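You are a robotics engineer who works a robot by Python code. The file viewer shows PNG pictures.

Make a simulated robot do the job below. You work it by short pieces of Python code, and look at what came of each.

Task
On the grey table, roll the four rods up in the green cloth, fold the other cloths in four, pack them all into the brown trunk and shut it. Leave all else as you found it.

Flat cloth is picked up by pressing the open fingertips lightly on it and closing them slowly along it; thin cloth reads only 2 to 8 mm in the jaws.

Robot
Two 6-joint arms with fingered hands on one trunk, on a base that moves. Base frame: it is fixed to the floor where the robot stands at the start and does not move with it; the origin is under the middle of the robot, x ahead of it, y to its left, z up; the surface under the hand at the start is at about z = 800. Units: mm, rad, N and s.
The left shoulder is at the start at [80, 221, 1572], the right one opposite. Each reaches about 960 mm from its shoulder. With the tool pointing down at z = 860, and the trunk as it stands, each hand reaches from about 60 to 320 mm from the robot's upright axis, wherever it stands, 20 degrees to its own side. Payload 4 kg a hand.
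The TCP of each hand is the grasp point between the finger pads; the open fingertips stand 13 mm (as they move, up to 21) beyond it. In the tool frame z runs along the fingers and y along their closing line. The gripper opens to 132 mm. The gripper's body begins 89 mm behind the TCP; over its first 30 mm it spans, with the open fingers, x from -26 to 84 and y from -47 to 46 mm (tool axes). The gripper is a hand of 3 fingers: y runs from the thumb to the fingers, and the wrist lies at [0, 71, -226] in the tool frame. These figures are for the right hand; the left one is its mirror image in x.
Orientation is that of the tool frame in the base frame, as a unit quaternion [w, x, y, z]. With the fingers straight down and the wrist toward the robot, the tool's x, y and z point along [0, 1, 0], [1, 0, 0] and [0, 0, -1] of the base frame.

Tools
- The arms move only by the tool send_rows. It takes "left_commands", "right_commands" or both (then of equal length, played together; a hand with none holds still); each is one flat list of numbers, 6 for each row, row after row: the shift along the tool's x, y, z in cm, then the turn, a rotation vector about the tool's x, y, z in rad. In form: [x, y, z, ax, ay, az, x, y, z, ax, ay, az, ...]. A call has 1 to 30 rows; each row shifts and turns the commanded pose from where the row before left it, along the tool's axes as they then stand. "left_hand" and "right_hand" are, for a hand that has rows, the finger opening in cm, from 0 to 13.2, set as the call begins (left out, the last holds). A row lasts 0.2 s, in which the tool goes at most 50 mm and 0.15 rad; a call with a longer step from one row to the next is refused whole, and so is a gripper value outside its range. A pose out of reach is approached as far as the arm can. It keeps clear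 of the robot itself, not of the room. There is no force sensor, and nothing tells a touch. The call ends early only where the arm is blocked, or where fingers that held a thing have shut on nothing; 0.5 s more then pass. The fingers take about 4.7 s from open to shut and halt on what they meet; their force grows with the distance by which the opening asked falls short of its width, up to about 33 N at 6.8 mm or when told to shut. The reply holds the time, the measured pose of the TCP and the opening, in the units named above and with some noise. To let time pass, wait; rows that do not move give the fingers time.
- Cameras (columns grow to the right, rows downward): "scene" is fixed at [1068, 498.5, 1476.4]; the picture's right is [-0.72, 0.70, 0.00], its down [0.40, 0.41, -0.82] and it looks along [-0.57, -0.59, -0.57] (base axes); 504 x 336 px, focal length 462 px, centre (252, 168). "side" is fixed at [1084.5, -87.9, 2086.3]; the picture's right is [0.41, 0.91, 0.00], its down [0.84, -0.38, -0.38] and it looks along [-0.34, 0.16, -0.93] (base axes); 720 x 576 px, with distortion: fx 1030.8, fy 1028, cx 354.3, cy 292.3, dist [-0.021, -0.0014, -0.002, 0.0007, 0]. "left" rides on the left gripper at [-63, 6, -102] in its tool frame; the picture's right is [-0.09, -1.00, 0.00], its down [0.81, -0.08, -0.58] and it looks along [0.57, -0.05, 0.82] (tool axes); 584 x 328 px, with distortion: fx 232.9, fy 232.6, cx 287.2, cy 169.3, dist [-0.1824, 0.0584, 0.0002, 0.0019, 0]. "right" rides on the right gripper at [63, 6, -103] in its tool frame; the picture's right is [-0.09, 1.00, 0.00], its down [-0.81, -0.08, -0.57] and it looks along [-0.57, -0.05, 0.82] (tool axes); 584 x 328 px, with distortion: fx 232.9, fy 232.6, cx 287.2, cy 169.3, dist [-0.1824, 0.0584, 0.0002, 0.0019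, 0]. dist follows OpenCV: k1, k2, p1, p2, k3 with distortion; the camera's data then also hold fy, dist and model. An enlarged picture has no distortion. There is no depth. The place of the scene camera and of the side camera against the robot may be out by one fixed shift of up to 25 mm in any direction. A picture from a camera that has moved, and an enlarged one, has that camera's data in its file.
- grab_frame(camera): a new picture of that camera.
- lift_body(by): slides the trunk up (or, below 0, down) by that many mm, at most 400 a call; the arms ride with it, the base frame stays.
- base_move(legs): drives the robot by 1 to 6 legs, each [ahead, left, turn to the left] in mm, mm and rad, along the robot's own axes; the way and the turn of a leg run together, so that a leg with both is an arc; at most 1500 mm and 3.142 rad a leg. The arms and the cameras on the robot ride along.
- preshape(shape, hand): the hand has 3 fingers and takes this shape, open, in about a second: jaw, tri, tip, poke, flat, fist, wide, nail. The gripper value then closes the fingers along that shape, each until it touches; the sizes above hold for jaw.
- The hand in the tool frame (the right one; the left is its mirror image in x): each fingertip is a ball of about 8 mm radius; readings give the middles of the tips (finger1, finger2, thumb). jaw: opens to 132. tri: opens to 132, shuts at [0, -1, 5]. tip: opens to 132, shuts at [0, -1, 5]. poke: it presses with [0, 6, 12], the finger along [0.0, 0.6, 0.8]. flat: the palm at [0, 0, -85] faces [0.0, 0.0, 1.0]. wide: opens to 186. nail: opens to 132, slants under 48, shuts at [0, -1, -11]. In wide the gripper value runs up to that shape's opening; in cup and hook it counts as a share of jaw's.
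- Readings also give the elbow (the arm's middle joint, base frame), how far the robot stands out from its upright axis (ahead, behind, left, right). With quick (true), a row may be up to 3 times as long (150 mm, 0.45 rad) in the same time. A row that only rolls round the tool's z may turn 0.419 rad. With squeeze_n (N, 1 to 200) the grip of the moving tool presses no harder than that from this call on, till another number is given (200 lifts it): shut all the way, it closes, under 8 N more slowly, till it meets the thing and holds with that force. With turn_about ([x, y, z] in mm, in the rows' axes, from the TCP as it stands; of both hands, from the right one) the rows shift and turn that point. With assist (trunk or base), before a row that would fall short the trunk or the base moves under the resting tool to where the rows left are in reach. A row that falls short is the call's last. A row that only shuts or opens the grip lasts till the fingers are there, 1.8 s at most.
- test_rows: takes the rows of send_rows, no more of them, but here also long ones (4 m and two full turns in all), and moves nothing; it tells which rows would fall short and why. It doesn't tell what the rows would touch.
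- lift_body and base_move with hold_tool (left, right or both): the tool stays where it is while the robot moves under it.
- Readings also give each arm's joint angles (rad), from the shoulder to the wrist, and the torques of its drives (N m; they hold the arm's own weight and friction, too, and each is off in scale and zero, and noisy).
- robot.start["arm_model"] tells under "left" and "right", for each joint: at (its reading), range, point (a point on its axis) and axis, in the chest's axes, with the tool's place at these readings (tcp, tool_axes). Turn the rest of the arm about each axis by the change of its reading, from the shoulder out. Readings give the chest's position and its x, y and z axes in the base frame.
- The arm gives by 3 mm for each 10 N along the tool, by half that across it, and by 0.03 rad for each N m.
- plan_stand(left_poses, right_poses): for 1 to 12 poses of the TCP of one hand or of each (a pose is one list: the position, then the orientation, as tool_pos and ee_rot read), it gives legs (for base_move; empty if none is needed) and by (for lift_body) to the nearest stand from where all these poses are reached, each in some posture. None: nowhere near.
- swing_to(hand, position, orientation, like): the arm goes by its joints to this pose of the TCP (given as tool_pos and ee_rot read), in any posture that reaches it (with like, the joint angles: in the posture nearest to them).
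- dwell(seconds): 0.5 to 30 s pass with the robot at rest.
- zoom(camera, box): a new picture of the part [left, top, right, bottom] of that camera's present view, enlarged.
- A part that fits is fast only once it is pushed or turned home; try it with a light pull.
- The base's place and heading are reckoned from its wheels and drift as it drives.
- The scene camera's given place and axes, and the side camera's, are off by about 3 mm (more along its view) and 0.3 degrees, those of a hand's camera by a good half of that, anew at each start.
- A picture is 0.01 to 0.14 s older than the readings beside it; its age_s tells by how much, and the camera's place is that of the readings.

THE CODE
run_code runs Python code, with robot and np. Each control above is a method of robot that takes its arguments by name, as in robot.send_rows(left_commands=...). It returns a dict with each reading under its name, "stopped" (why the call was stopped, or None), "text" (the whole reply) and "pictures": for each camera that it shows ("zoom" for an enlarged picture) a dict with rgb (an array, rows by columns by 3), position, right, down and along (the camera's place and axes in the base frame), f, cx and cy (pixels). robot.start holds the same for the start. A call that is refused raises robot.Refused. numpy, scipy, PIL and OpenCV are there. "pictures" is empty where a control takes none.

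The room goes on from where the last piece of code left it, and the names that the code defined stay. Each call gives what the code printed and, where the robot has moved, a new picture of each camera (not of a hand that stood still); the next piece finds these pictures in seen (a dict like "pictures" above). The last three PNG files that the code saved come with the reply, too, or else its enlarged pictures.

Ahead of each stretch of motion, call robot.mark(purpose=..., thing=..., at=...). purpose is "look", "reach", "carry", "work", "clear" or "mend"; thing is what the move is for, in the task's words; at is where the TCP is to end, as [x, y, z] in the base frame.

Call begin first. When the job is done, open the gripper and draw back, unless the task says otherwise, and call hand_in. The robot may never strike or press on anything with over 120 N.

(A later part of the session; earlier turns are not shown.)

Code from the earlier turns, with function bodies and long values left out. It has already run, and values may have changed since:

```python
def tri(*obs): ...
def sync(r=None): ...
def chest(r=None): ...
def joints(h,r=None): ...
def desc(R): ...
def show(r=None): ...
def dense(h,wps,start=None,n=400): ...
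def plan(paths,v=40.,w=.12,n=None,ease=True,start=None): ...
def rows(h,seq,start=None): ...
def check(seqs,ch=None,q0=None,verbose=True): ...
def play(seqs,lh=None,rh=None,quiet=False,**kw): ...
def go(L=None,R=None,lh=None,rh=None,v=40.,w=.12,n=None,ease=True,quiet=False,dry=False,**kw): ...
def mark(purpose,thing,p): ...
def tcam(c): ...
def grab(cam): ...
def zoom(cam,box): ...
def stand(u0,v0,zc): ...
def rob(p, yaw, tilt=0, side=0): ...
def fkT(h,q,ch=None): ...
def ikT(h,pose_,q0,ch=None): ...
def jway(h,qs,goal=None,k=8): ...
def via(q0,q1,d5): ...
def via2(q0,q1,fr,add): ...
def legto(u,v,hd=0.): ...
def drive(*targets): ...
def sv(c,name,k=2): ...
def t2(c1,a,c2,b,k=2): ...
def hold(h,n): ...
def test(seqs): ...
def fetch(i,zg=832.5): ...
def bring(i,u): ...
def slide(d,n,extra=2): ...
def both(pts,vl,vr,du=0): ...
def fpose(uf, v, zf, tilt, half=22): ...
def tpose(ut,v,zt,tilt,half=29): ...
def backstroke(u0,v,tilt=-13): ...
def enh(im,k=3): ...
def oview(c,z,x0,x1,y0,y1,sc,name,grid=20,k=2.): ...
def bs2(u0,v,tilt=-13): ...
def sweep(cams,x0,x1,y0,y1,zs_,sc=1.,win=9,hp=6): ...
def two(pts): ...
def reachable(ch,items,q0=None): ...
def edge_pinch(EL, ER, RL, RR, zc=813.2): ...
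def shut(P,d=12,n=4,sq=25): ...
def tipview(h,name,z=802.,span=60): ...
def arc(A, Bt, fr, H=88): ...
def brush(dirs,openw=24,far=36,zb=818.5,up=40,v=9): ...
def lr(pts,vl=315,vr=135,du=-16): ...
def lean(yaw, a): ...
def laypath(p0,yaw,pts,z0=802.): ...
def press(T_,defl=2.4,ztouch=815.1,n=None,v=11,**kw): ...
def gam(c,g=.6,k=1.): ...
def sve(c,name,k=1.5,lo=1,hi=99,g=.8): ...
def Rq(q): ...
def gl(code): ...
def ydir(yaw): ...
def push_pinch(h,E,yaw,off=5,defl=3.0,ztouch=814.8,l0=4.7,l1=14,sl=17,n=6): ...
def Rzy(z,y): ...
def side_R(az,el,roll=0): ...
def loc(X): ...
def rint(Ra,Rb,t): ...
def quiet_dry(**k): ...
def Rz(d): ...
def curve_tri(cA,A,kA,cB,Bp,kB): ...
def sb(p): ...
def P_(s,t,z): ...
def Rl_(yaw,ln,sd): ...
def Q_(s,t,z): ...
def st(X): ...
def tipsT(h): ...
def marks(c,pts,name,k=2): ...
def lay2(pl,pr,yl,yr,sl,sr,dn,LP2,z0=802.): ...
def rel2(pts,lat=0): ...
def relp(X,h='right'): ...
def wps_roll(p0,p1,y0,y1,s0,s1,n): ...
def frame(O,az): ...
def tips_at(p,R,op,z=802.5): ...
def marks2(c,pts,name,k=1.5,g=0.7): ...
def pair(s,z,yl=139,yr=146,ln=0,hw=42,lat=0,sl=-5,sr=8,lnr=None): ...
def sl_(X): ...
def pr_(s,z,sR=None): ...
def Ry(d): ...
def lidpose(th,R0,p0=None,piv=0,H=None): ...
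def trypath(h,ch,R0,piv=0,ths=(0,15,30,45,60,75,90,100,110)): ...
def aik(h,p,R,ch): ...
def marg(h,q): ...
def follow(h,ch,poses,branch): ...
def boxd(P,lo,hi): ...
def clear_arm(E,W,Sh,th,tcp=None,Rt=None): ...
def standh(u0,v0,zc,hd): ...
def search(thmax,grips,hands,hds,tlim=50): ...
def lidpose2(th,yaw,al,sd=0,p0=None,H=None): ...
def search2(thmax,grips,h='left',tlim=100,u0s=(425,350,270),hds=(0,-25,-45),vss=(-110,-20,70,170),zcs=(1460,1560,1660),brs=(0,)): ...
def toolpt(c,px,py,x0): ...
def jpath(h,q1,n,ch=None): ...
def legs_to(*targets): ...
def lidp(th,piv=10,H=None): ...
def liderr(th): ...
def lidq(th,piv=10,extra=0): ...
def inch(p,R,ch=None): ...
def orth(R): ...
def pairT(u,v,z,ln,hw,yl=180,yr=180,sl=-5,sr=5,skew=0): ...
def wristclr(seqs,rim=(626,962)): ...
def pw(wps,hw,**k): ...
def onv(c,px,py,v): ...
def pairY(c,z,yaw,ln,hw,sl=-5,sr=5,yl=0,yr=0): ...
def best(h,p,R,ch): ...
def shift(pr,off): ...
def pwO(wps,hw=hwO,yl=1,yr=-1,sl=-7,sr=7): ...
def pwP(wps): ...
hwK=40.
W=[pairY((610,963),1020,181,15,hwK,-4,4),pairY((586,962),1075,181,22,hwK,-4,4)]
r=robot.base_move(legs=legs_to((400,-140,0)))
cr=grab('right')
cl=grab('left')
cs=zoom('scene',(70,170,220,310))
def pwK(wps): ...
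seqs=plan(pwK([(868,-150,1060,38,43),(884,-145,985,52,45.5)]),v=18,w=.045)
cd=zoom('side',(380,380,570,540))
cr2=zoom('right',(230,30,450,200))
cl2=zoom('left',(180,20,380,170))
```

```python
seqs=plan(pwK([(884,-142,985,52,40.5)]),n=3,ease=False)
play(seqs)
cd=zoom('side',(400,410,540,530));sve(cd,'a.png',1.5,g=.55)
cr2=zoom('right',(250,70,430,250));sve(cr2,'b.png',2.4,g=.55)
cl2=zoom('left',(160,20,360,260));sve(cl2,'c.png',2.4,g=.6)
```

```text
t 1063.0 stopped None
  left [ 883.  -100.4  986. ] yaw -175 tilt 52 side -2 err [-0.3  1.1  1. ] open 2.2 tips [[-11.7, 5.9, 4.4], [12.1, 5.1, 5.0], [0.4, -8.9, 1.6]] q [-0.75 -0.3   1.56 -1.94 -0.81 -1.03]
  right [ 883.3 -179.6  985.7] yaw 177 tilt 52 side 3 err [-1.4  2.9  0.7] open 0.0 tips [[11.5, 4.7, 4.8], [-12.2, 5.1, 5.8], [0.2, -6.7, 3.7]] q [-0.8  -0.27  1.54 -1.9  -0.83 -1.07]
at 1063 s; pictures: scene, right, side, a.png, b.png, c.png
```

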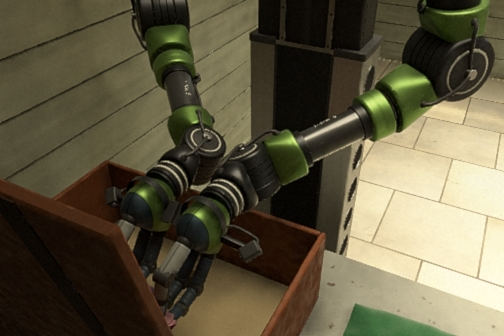

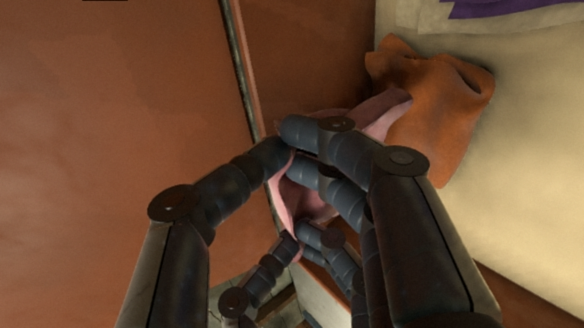

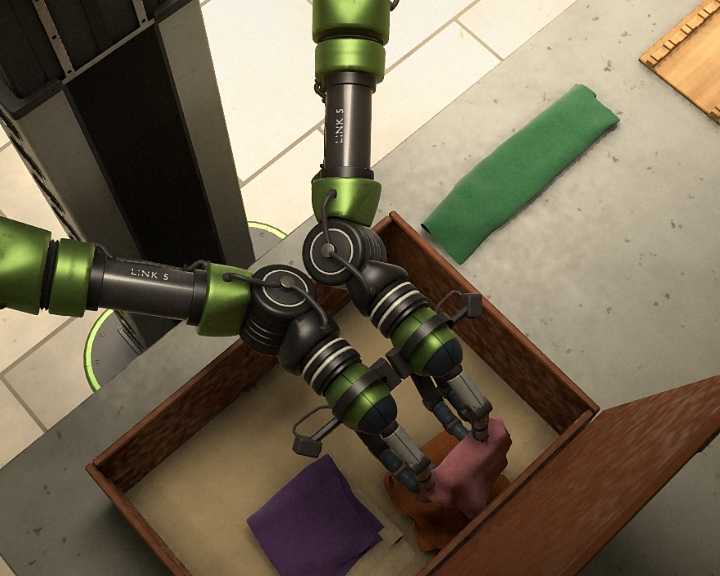

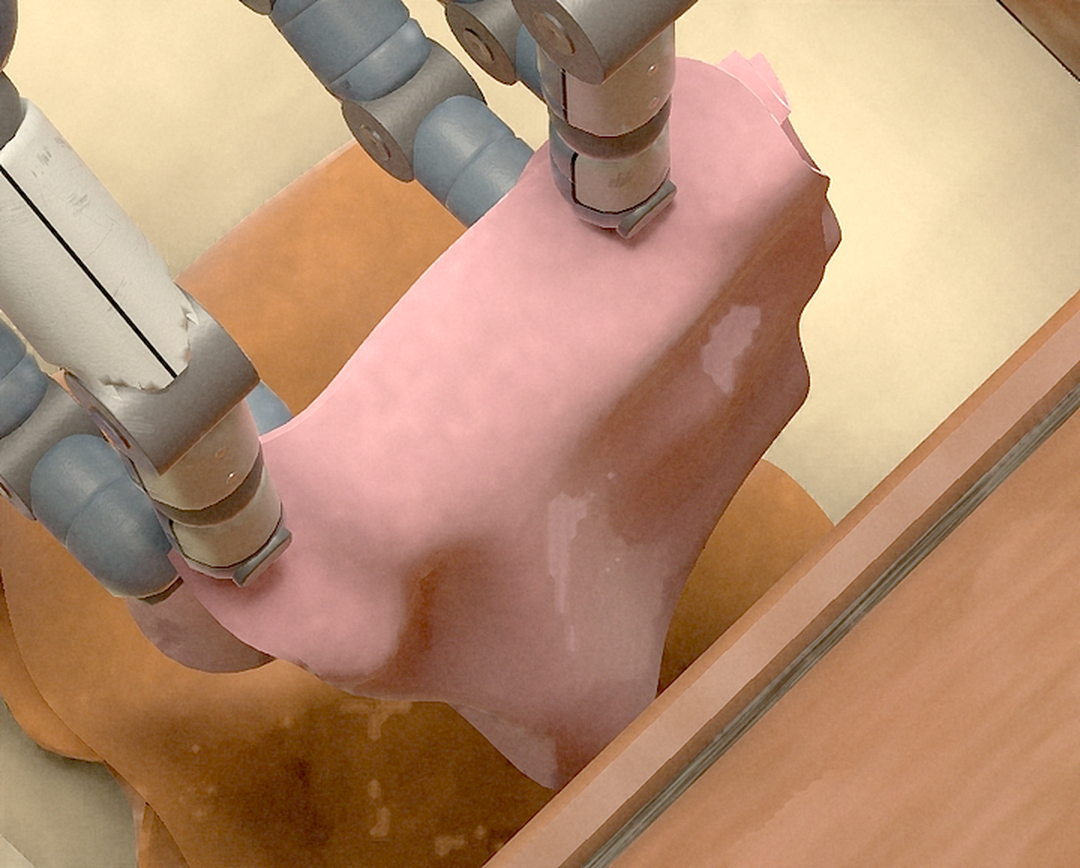

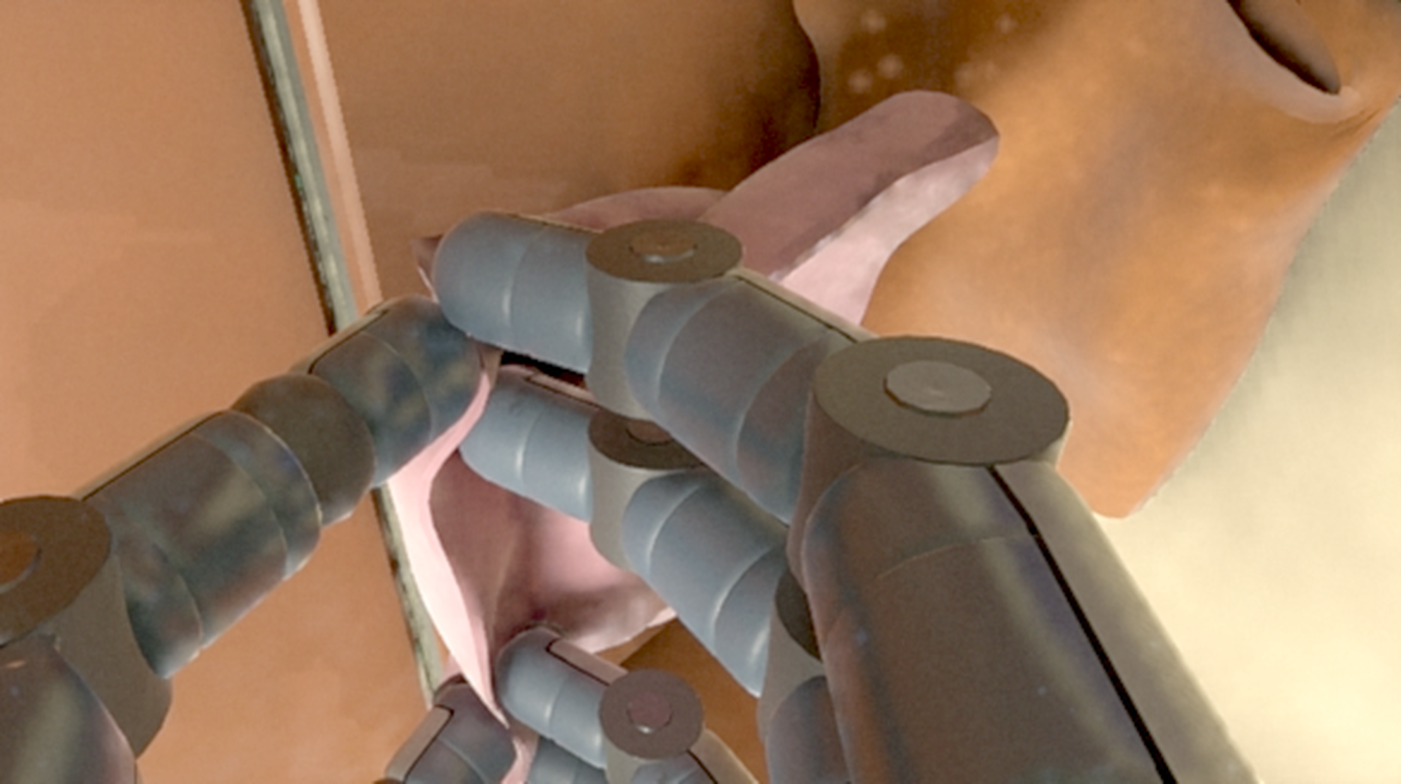

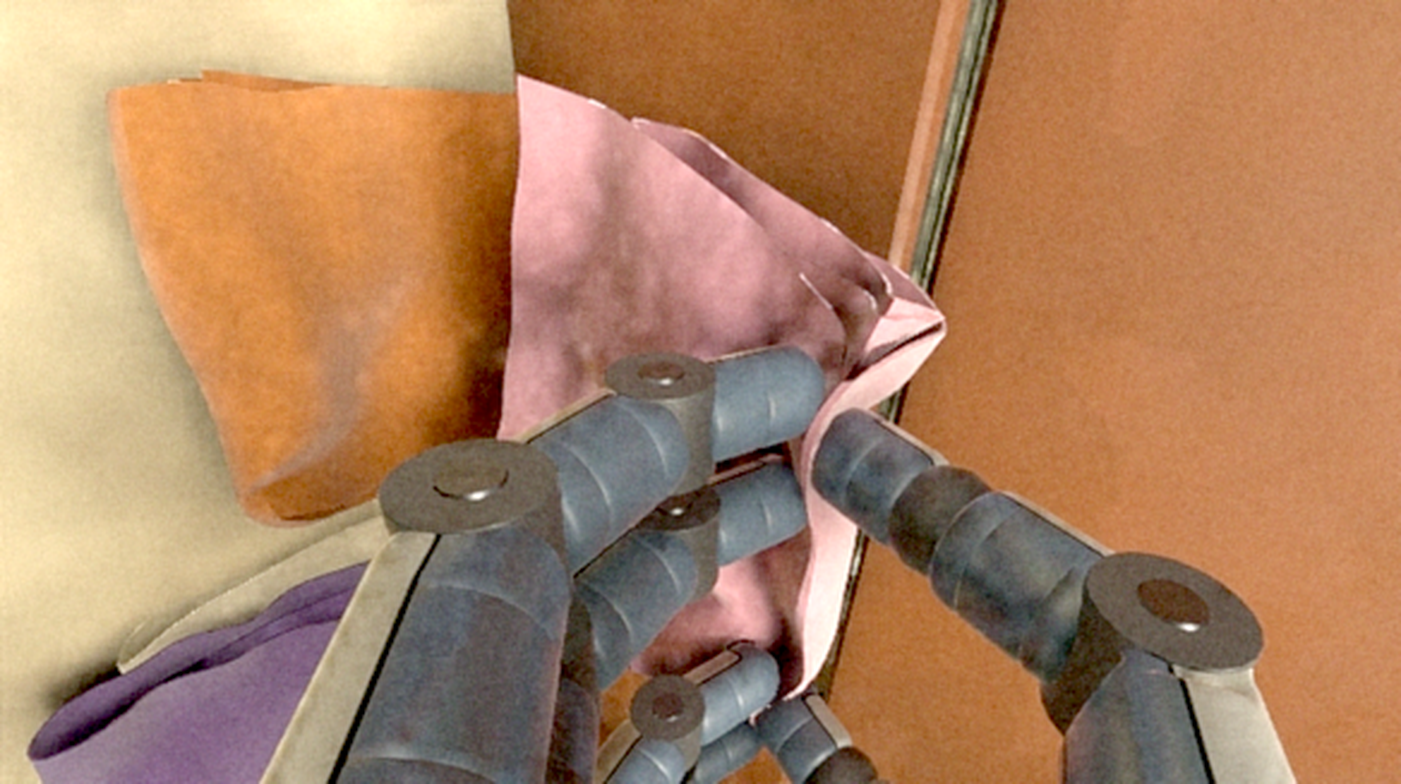

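```python
print(tri((cd,205/1.5,655/1.5),(cr2,960/2.4,110/2.4)))
seqs=plan(pwK([(892,-141,958,53,40),(880,-141,938,49,40),(855,-141,915,41,40)]),v=10,w=.04)
wristclr(seqs,(626,962))
assert test(seqs)
play(seqs)
cd=zoom('side',(380,390,560,540));sve(cd,'a.png',1.5,g=.55)
cr2=zoom('right',(210,50,430,230));sve(cr2,'b.png',2,g=.55)
cl2=zoom('left',(180,20,380,170));sve(cl2,'c.png',1.8,g=.6)
```

```text
(array([ 885.1, -191.2,  868.8]), [12.4, 12.4])
left wrist-rim min 79
right wrist-rim min 80
every row is in reach
t 1065.9 stopped None
  left [ 853.8 -100.3  915.7] yaw -176 tilt 41 side -2 err [-0.5  0.7  0.7] open 2.2 tips [[-11.7, 5.9, 4.4], [12.1, 5.1, 5.0], [0.4, -8.9, 1.6]] q [-0.77 -0.28  1.44 -1.78 -0.77 -1.08]
  right [ 854.6 -177.8  916.6] yaw 178 tilt 41 side 4 err [-1.1  3.2  1.6] open 0.0 tips [[11.5, 4.7, 4.8], [-12.2, 5.1, 5.8], [0.2, -6.7, 3.7]] q [-0.83 -0.24  1.42 -1.74 -0.8  -1.1 ]
at 1066 s; pictures: scene, right, left, side, a.png, b.png, c.png
```

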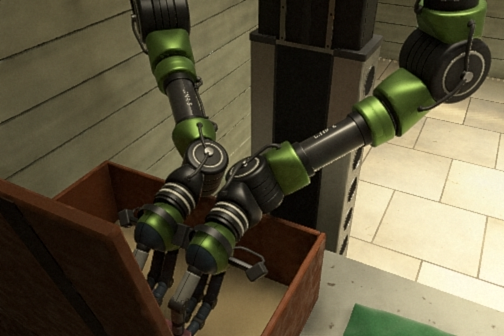

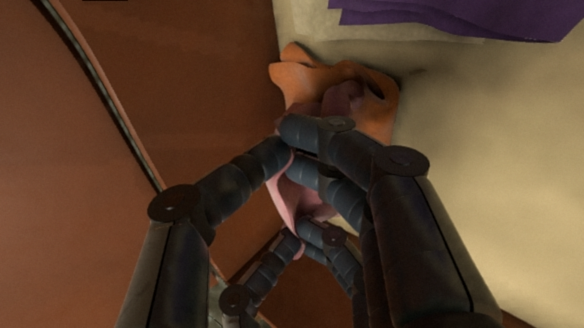

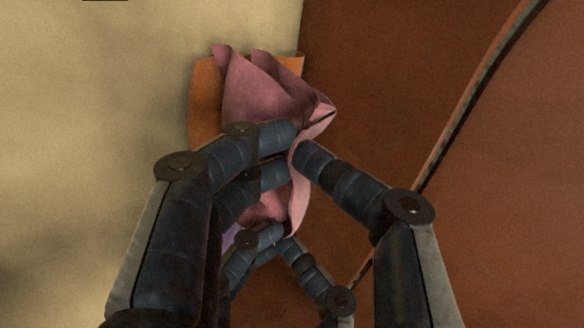

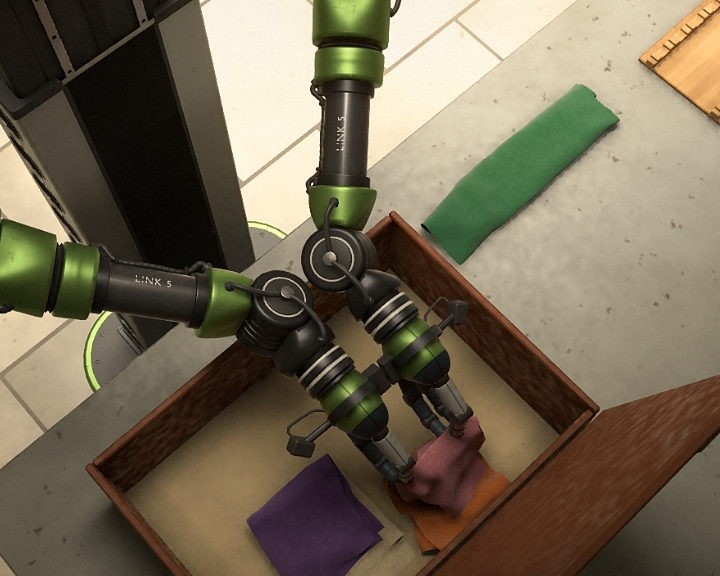

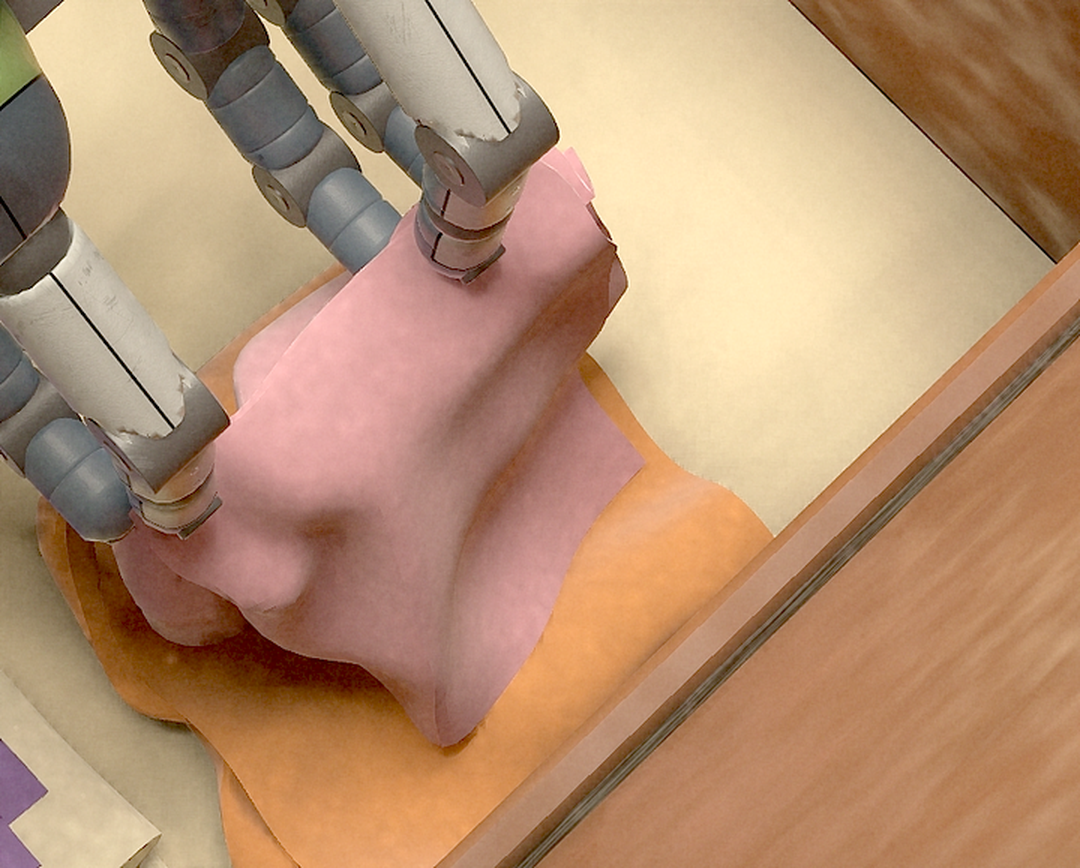

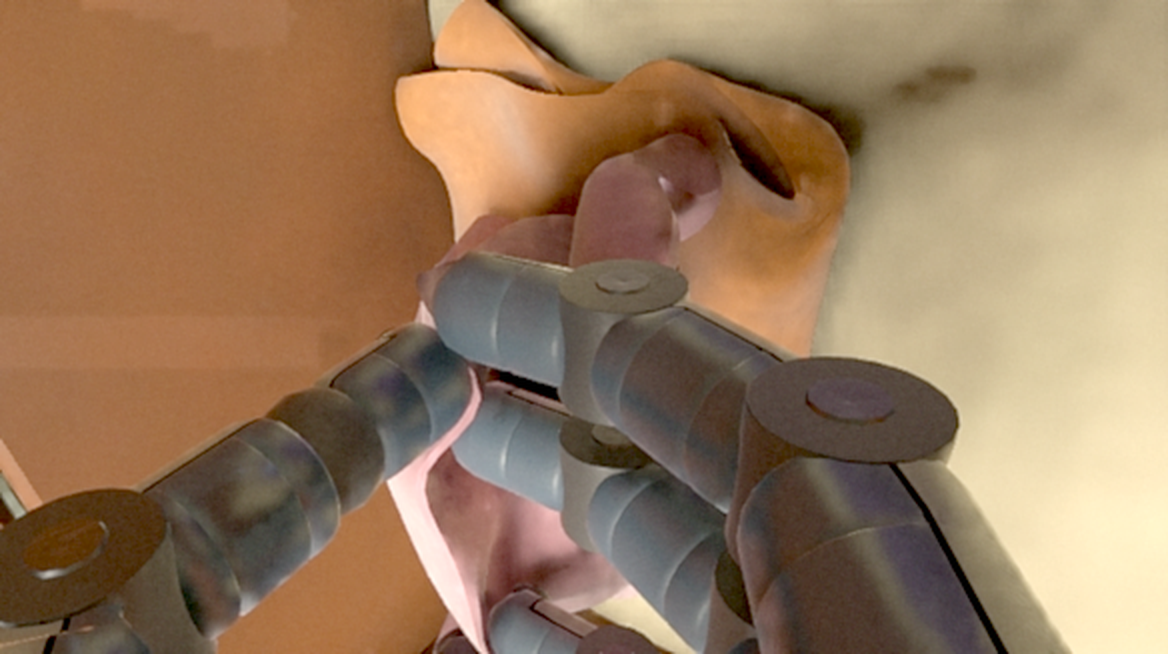

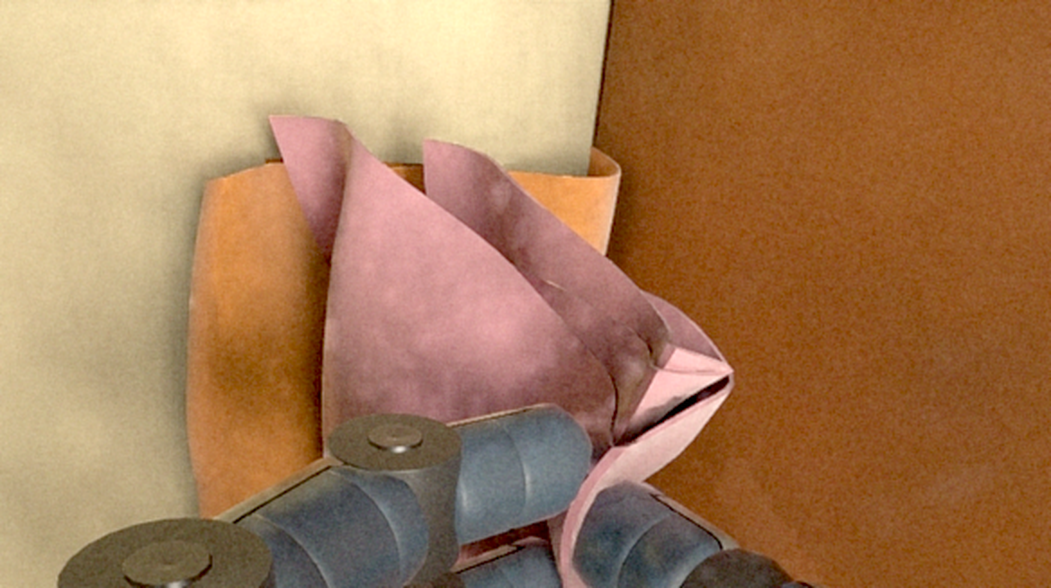

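```python
mark('carry','pink cloth',(720,-141,836))
seqs=plan(pwK([(825,-141,922,39,39),(790,-141,916,35,39),(772,-141,902,30,39)]),v=11,w=.04)
wristclr(seqs,(624,962));check(seqs)
assert test(seqs)
play(seqs)
cd=zoom('side',(340,350,540,540));sve(cd,'a.png',1.5,g=.55)
cr2=zoom('right',(170,50,430,250));sve(cr2,'b.png',2,g=.55)
cl2=zoom('left',(200,20,420,190));sve(cl2,'c.png',1.8,g=.6)
```

```text
left wrist-rim min 83
right wrist-rim min 83
left 11 rows; ik err 0.0 margins [0.92 0.76 0.97 1.11 1.13 1.69] max dq 0.05 end [-0.95 -0.39  1.6  -1.41 -0.87 -1.32]
right 11 rows; ik err 0.0 margins [0.88 0.8  0.99 1.13 1.11 1.68] max dq 0.05 end [-0.99 -0.35  1.57 -1.39 -0.9  -1.33]
every row is in reach
t 1068.7 stopped None
  left [ 770.5 -100.8  902. ] yaw -177 tilt 30 side -3 err [-0.8  1.2  0. ] open 2.2 tips [[-11.7, 5.9, 4.4], [12.1, 5.1, 5.0], [0.4, -8.9, 1.6]] q [-0.96 -0.4   1.61 -1.41 -0.89 -1.3 ]
  right [ 771.5 -177.7  902.9] yaw 179 tilt 30 side 4 err [-1.1  2.3  0.9] open 0.0 tips [[11.9, 5.0, 4.0], [-12.2, 5.1, 5.8], [0.2, -6.7, 3.7]] q [-1.02 -0.35  1.58 -1.4  -0.93 -1.32]
at 1069 s; pictures: scene, right, left, side, a.png, b.png, c.png
```

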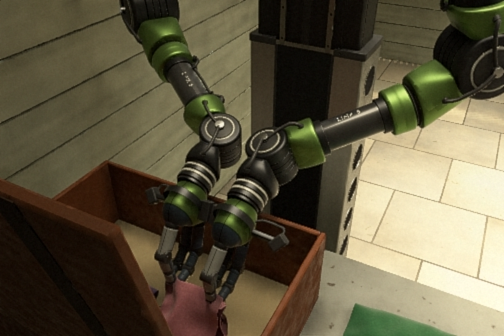

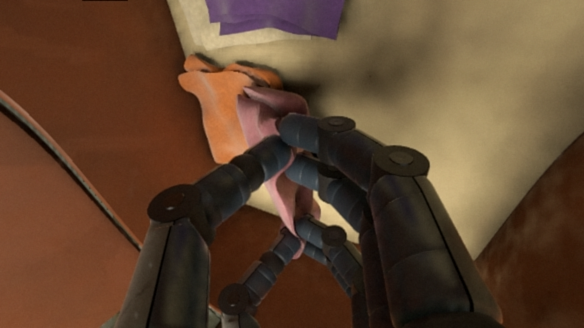

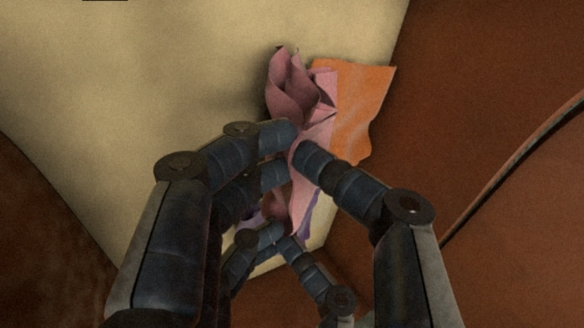

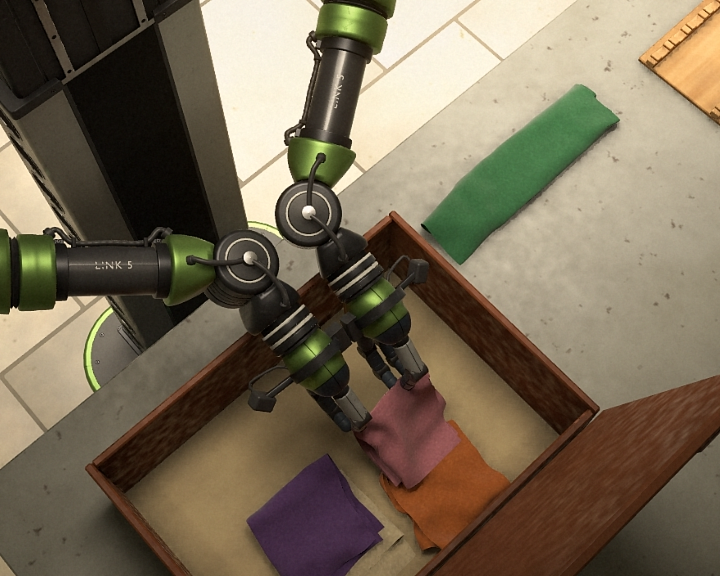

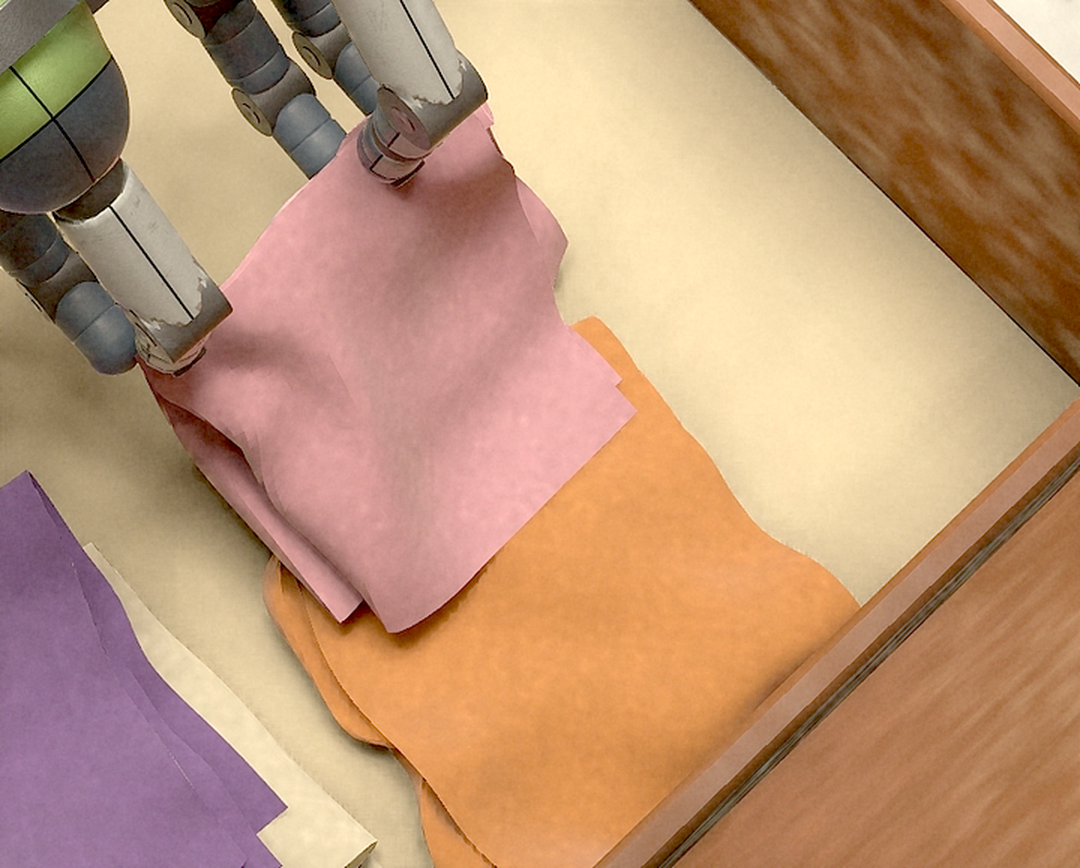

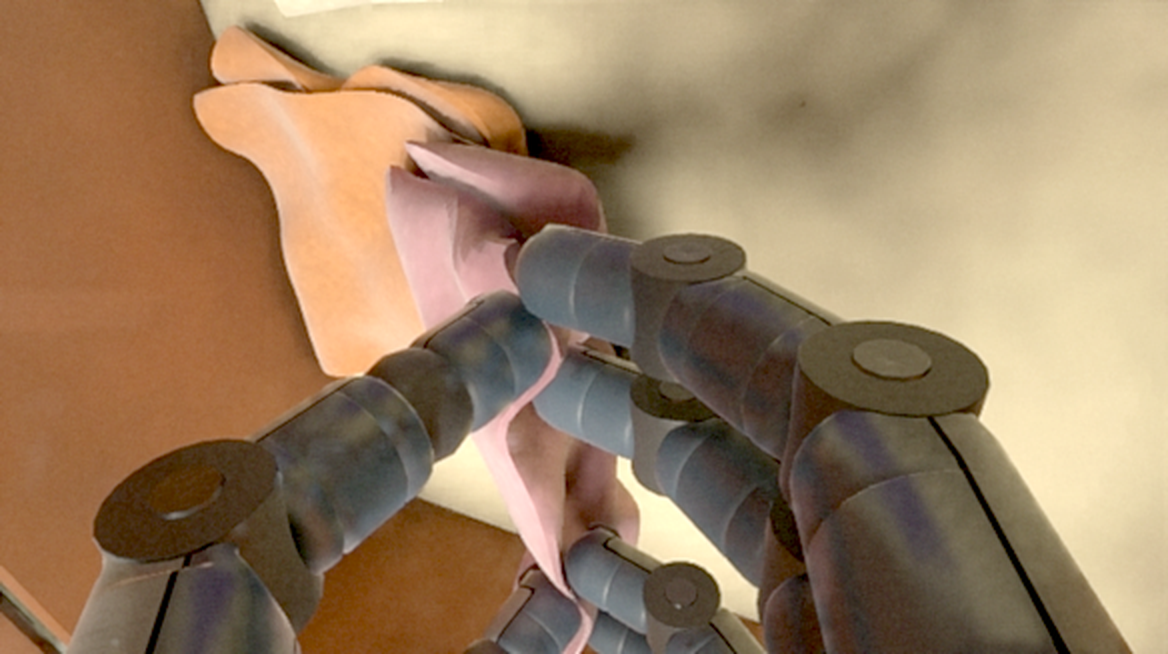

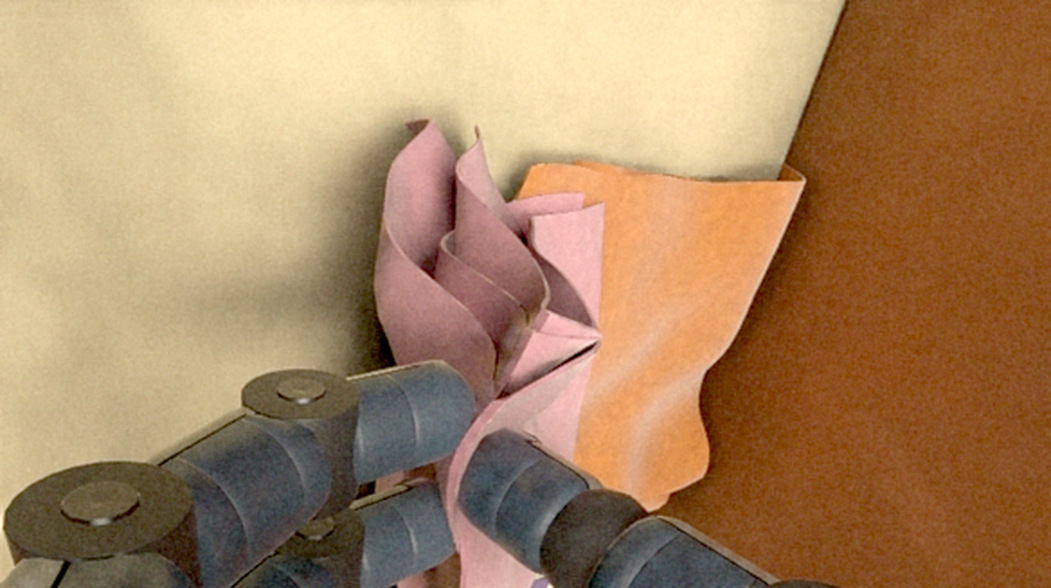

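```python
seqs=plan(pwK([(748,-141,895,22,39),(730,-141,878,15,39)]),v=9,w=.04)
wristclr(seqs,(624,962));check(seqs)
assert test(seqs)
play(seqs)
cd=zoom('side',(310,320,520,520));sve(cd,'a.png',1.5,g=.55)
cr2=zoom('right',(140,50,400,250));sve(cr2,'b.png',2,g=.55)
cl2=zoom('left',(220,20,450,200));sve(cl2,'c.png',1.8,g=.6)
```

```text
left wrist-rim min 106
right wrist-rim min 105
left 9 rows; ik err 0.0 margins [0.92 0.74 0.9  1.48 1.14 1.39] max dq 0.06 end [-0.92 -0.4   1.66 -1.03 -0.84 -1.61]
right 9 rows; ik err 0.0 margins [0.87 0.78 0.92 1.49 1.11 1.4 ] max dq 0.06 end [-0.97 -0.37  1.63 -1.02 -0.87 -1.6 ]
every row is in reach
t 1071.2 stopped None
  left [ 728.5 -101.1  878.2] yaw -177 tilt 15 side -4 err [-0.8  0.9  0.2] open 2.2 tips [[-11.7, 5.9, 4.4], [12.1, 5.1, 5.0], [0.4, -8.9, 1.6]] q [-0.94 -0.41  1.67 -1.03 -0.85 -1.59]
  right [ 729.4 -177.4  878.9] yaw 179 tilt 15 side 4 err [-1.3  2.6  0.9] open 0.0 tips [[11.9, 5.0, 4.0], [-12.2, 5.1, 5.8], [0.2, -6.7, 3.7]] q [-1.   -0.37  1.64 -1.03 -0.89 -1.58]
at 1071 s; pictures: scene, right, left, side, a.png, b.png, c.png
```

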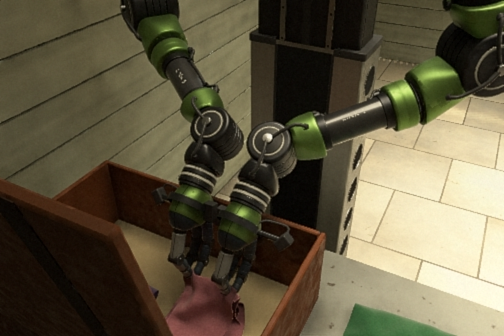

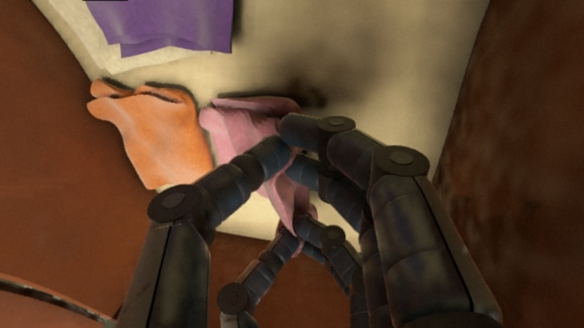

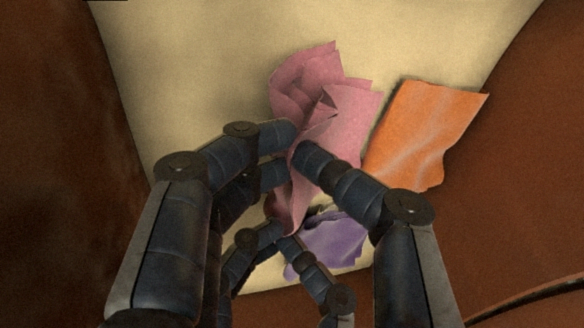

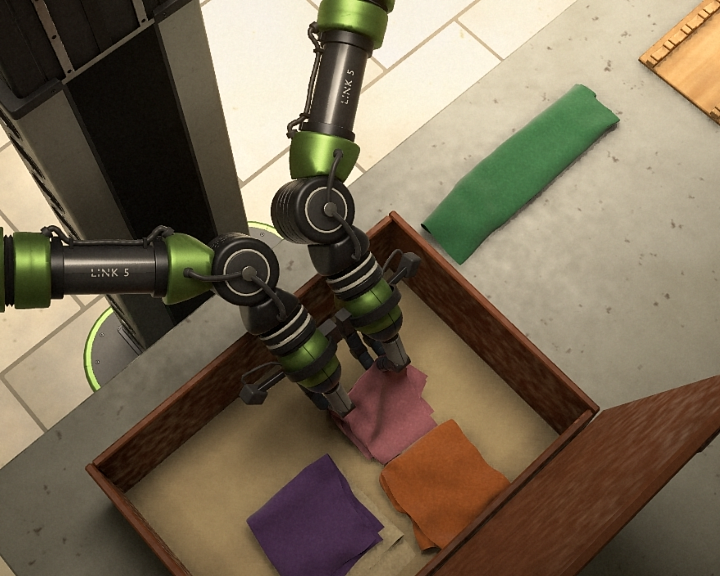

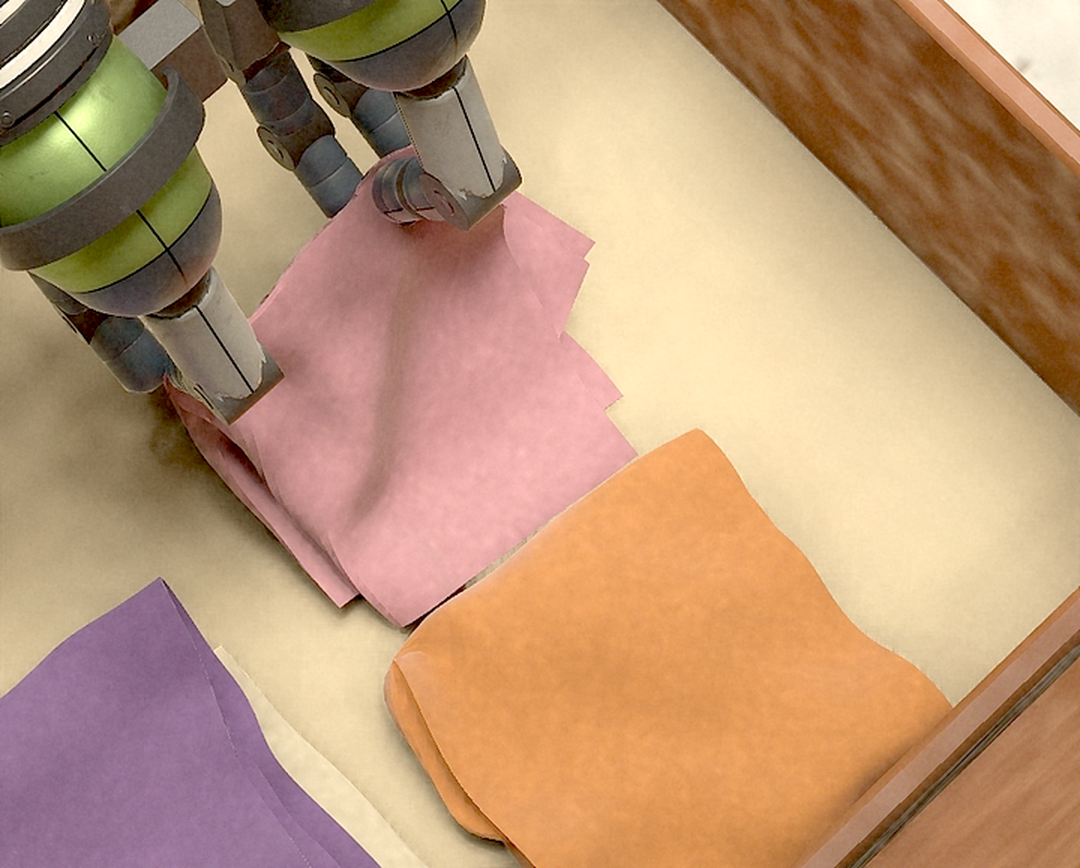

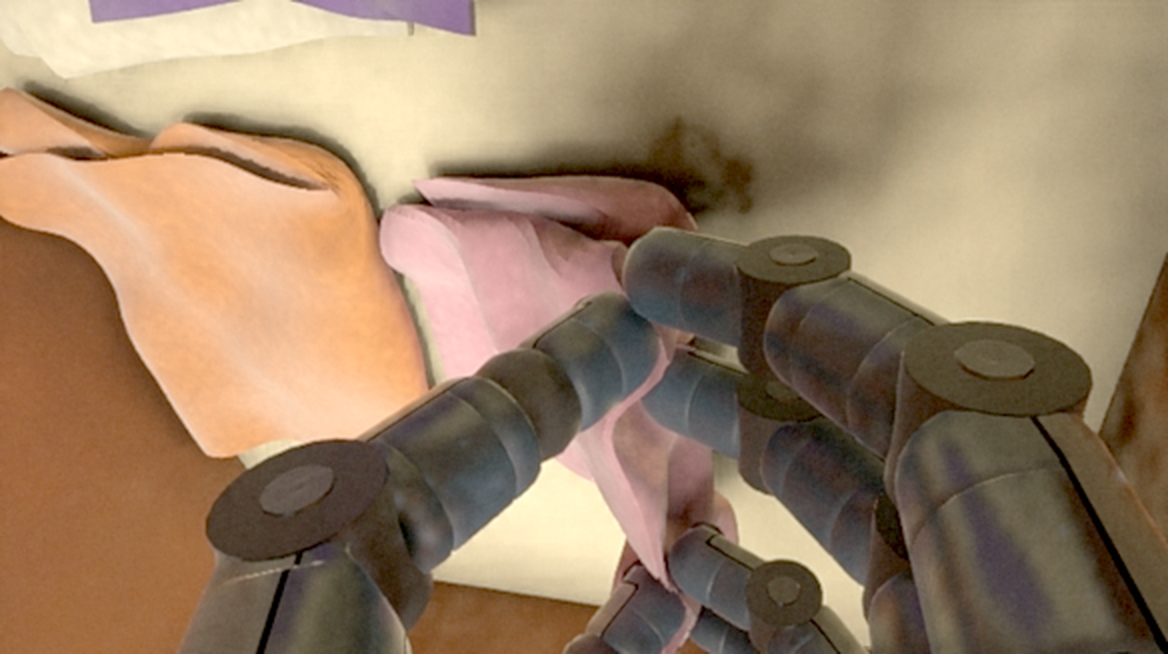

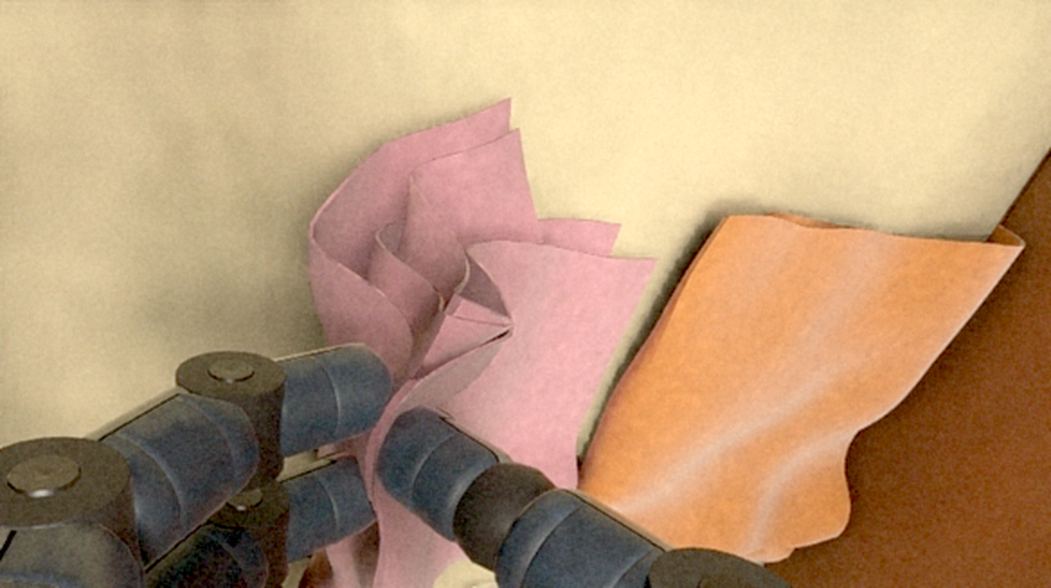

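```python
mark('mend','pink cloth: land the ends together',(812,-141,950))
seqs=plan(pwK([(752,-141,915,24,39),(790,-141,952,39,39),(812,-141,955,49,39)]),v=15,w=.05)
wristclr(seqs,(624,962));check(seqs)
assert test(seqs)
play(seqs)
cd=zoom('side',(330,340,540,540));sve(cd,'a.png',1.5,g=.55)
cr2=zoom('right',(220,50,460,250));sve(cr2,'b.png',2,g=.55)
cl2=zoom('left',(160,10,380,190));sve(cl2,'c.png',1.8,g=.6)
```

```text
left wrist-rim min 92
right wrist-rim min 92
left 14 rows; ik err 0.0 margins [0.9  0.72 0.84 1.05 1.   1.4 ] max dq 0.07 end [-0.97 -0.37  1.54 -1.81 -1.01 -1.05]
right 14 rows; ik err 0.0 margins [0.86 0.76 0.86 1.07 0.98 1.41] max dq 0.07 end [-1.01 -0.34  1.52 -1.79 -1.02 -1.07]
every row is in reach
t 1074.5 stopped None
  left [ 810.9 -101.2  955.4] yaw -175 tilt 49 side -2 err [-0.4  0.8  0.4] open 2.2 tips [[-11.7, 5.9, 4.4], [12.1, 5.1, 5.0], [0.4, -8.9, 1.6]] q [-0.98 -0.38  1.56 -1.81 -1.02 -1.05]
  right [ 811.6 -177.6  955.7] yaw 178 tilt 49 side 3 err [-1.   2.4  0.7] open 0.0 tips [[12.2, 5.0, 5.0], [-12.2, 5.1, 5.8], [0.2, -6.7, 3.7]] q [-1.03 -0.34  1.53 -1.78 -1.04 -1.08]
at 1075 s; pictures: scene, right, left, side, a.png, b.png, c.png
```

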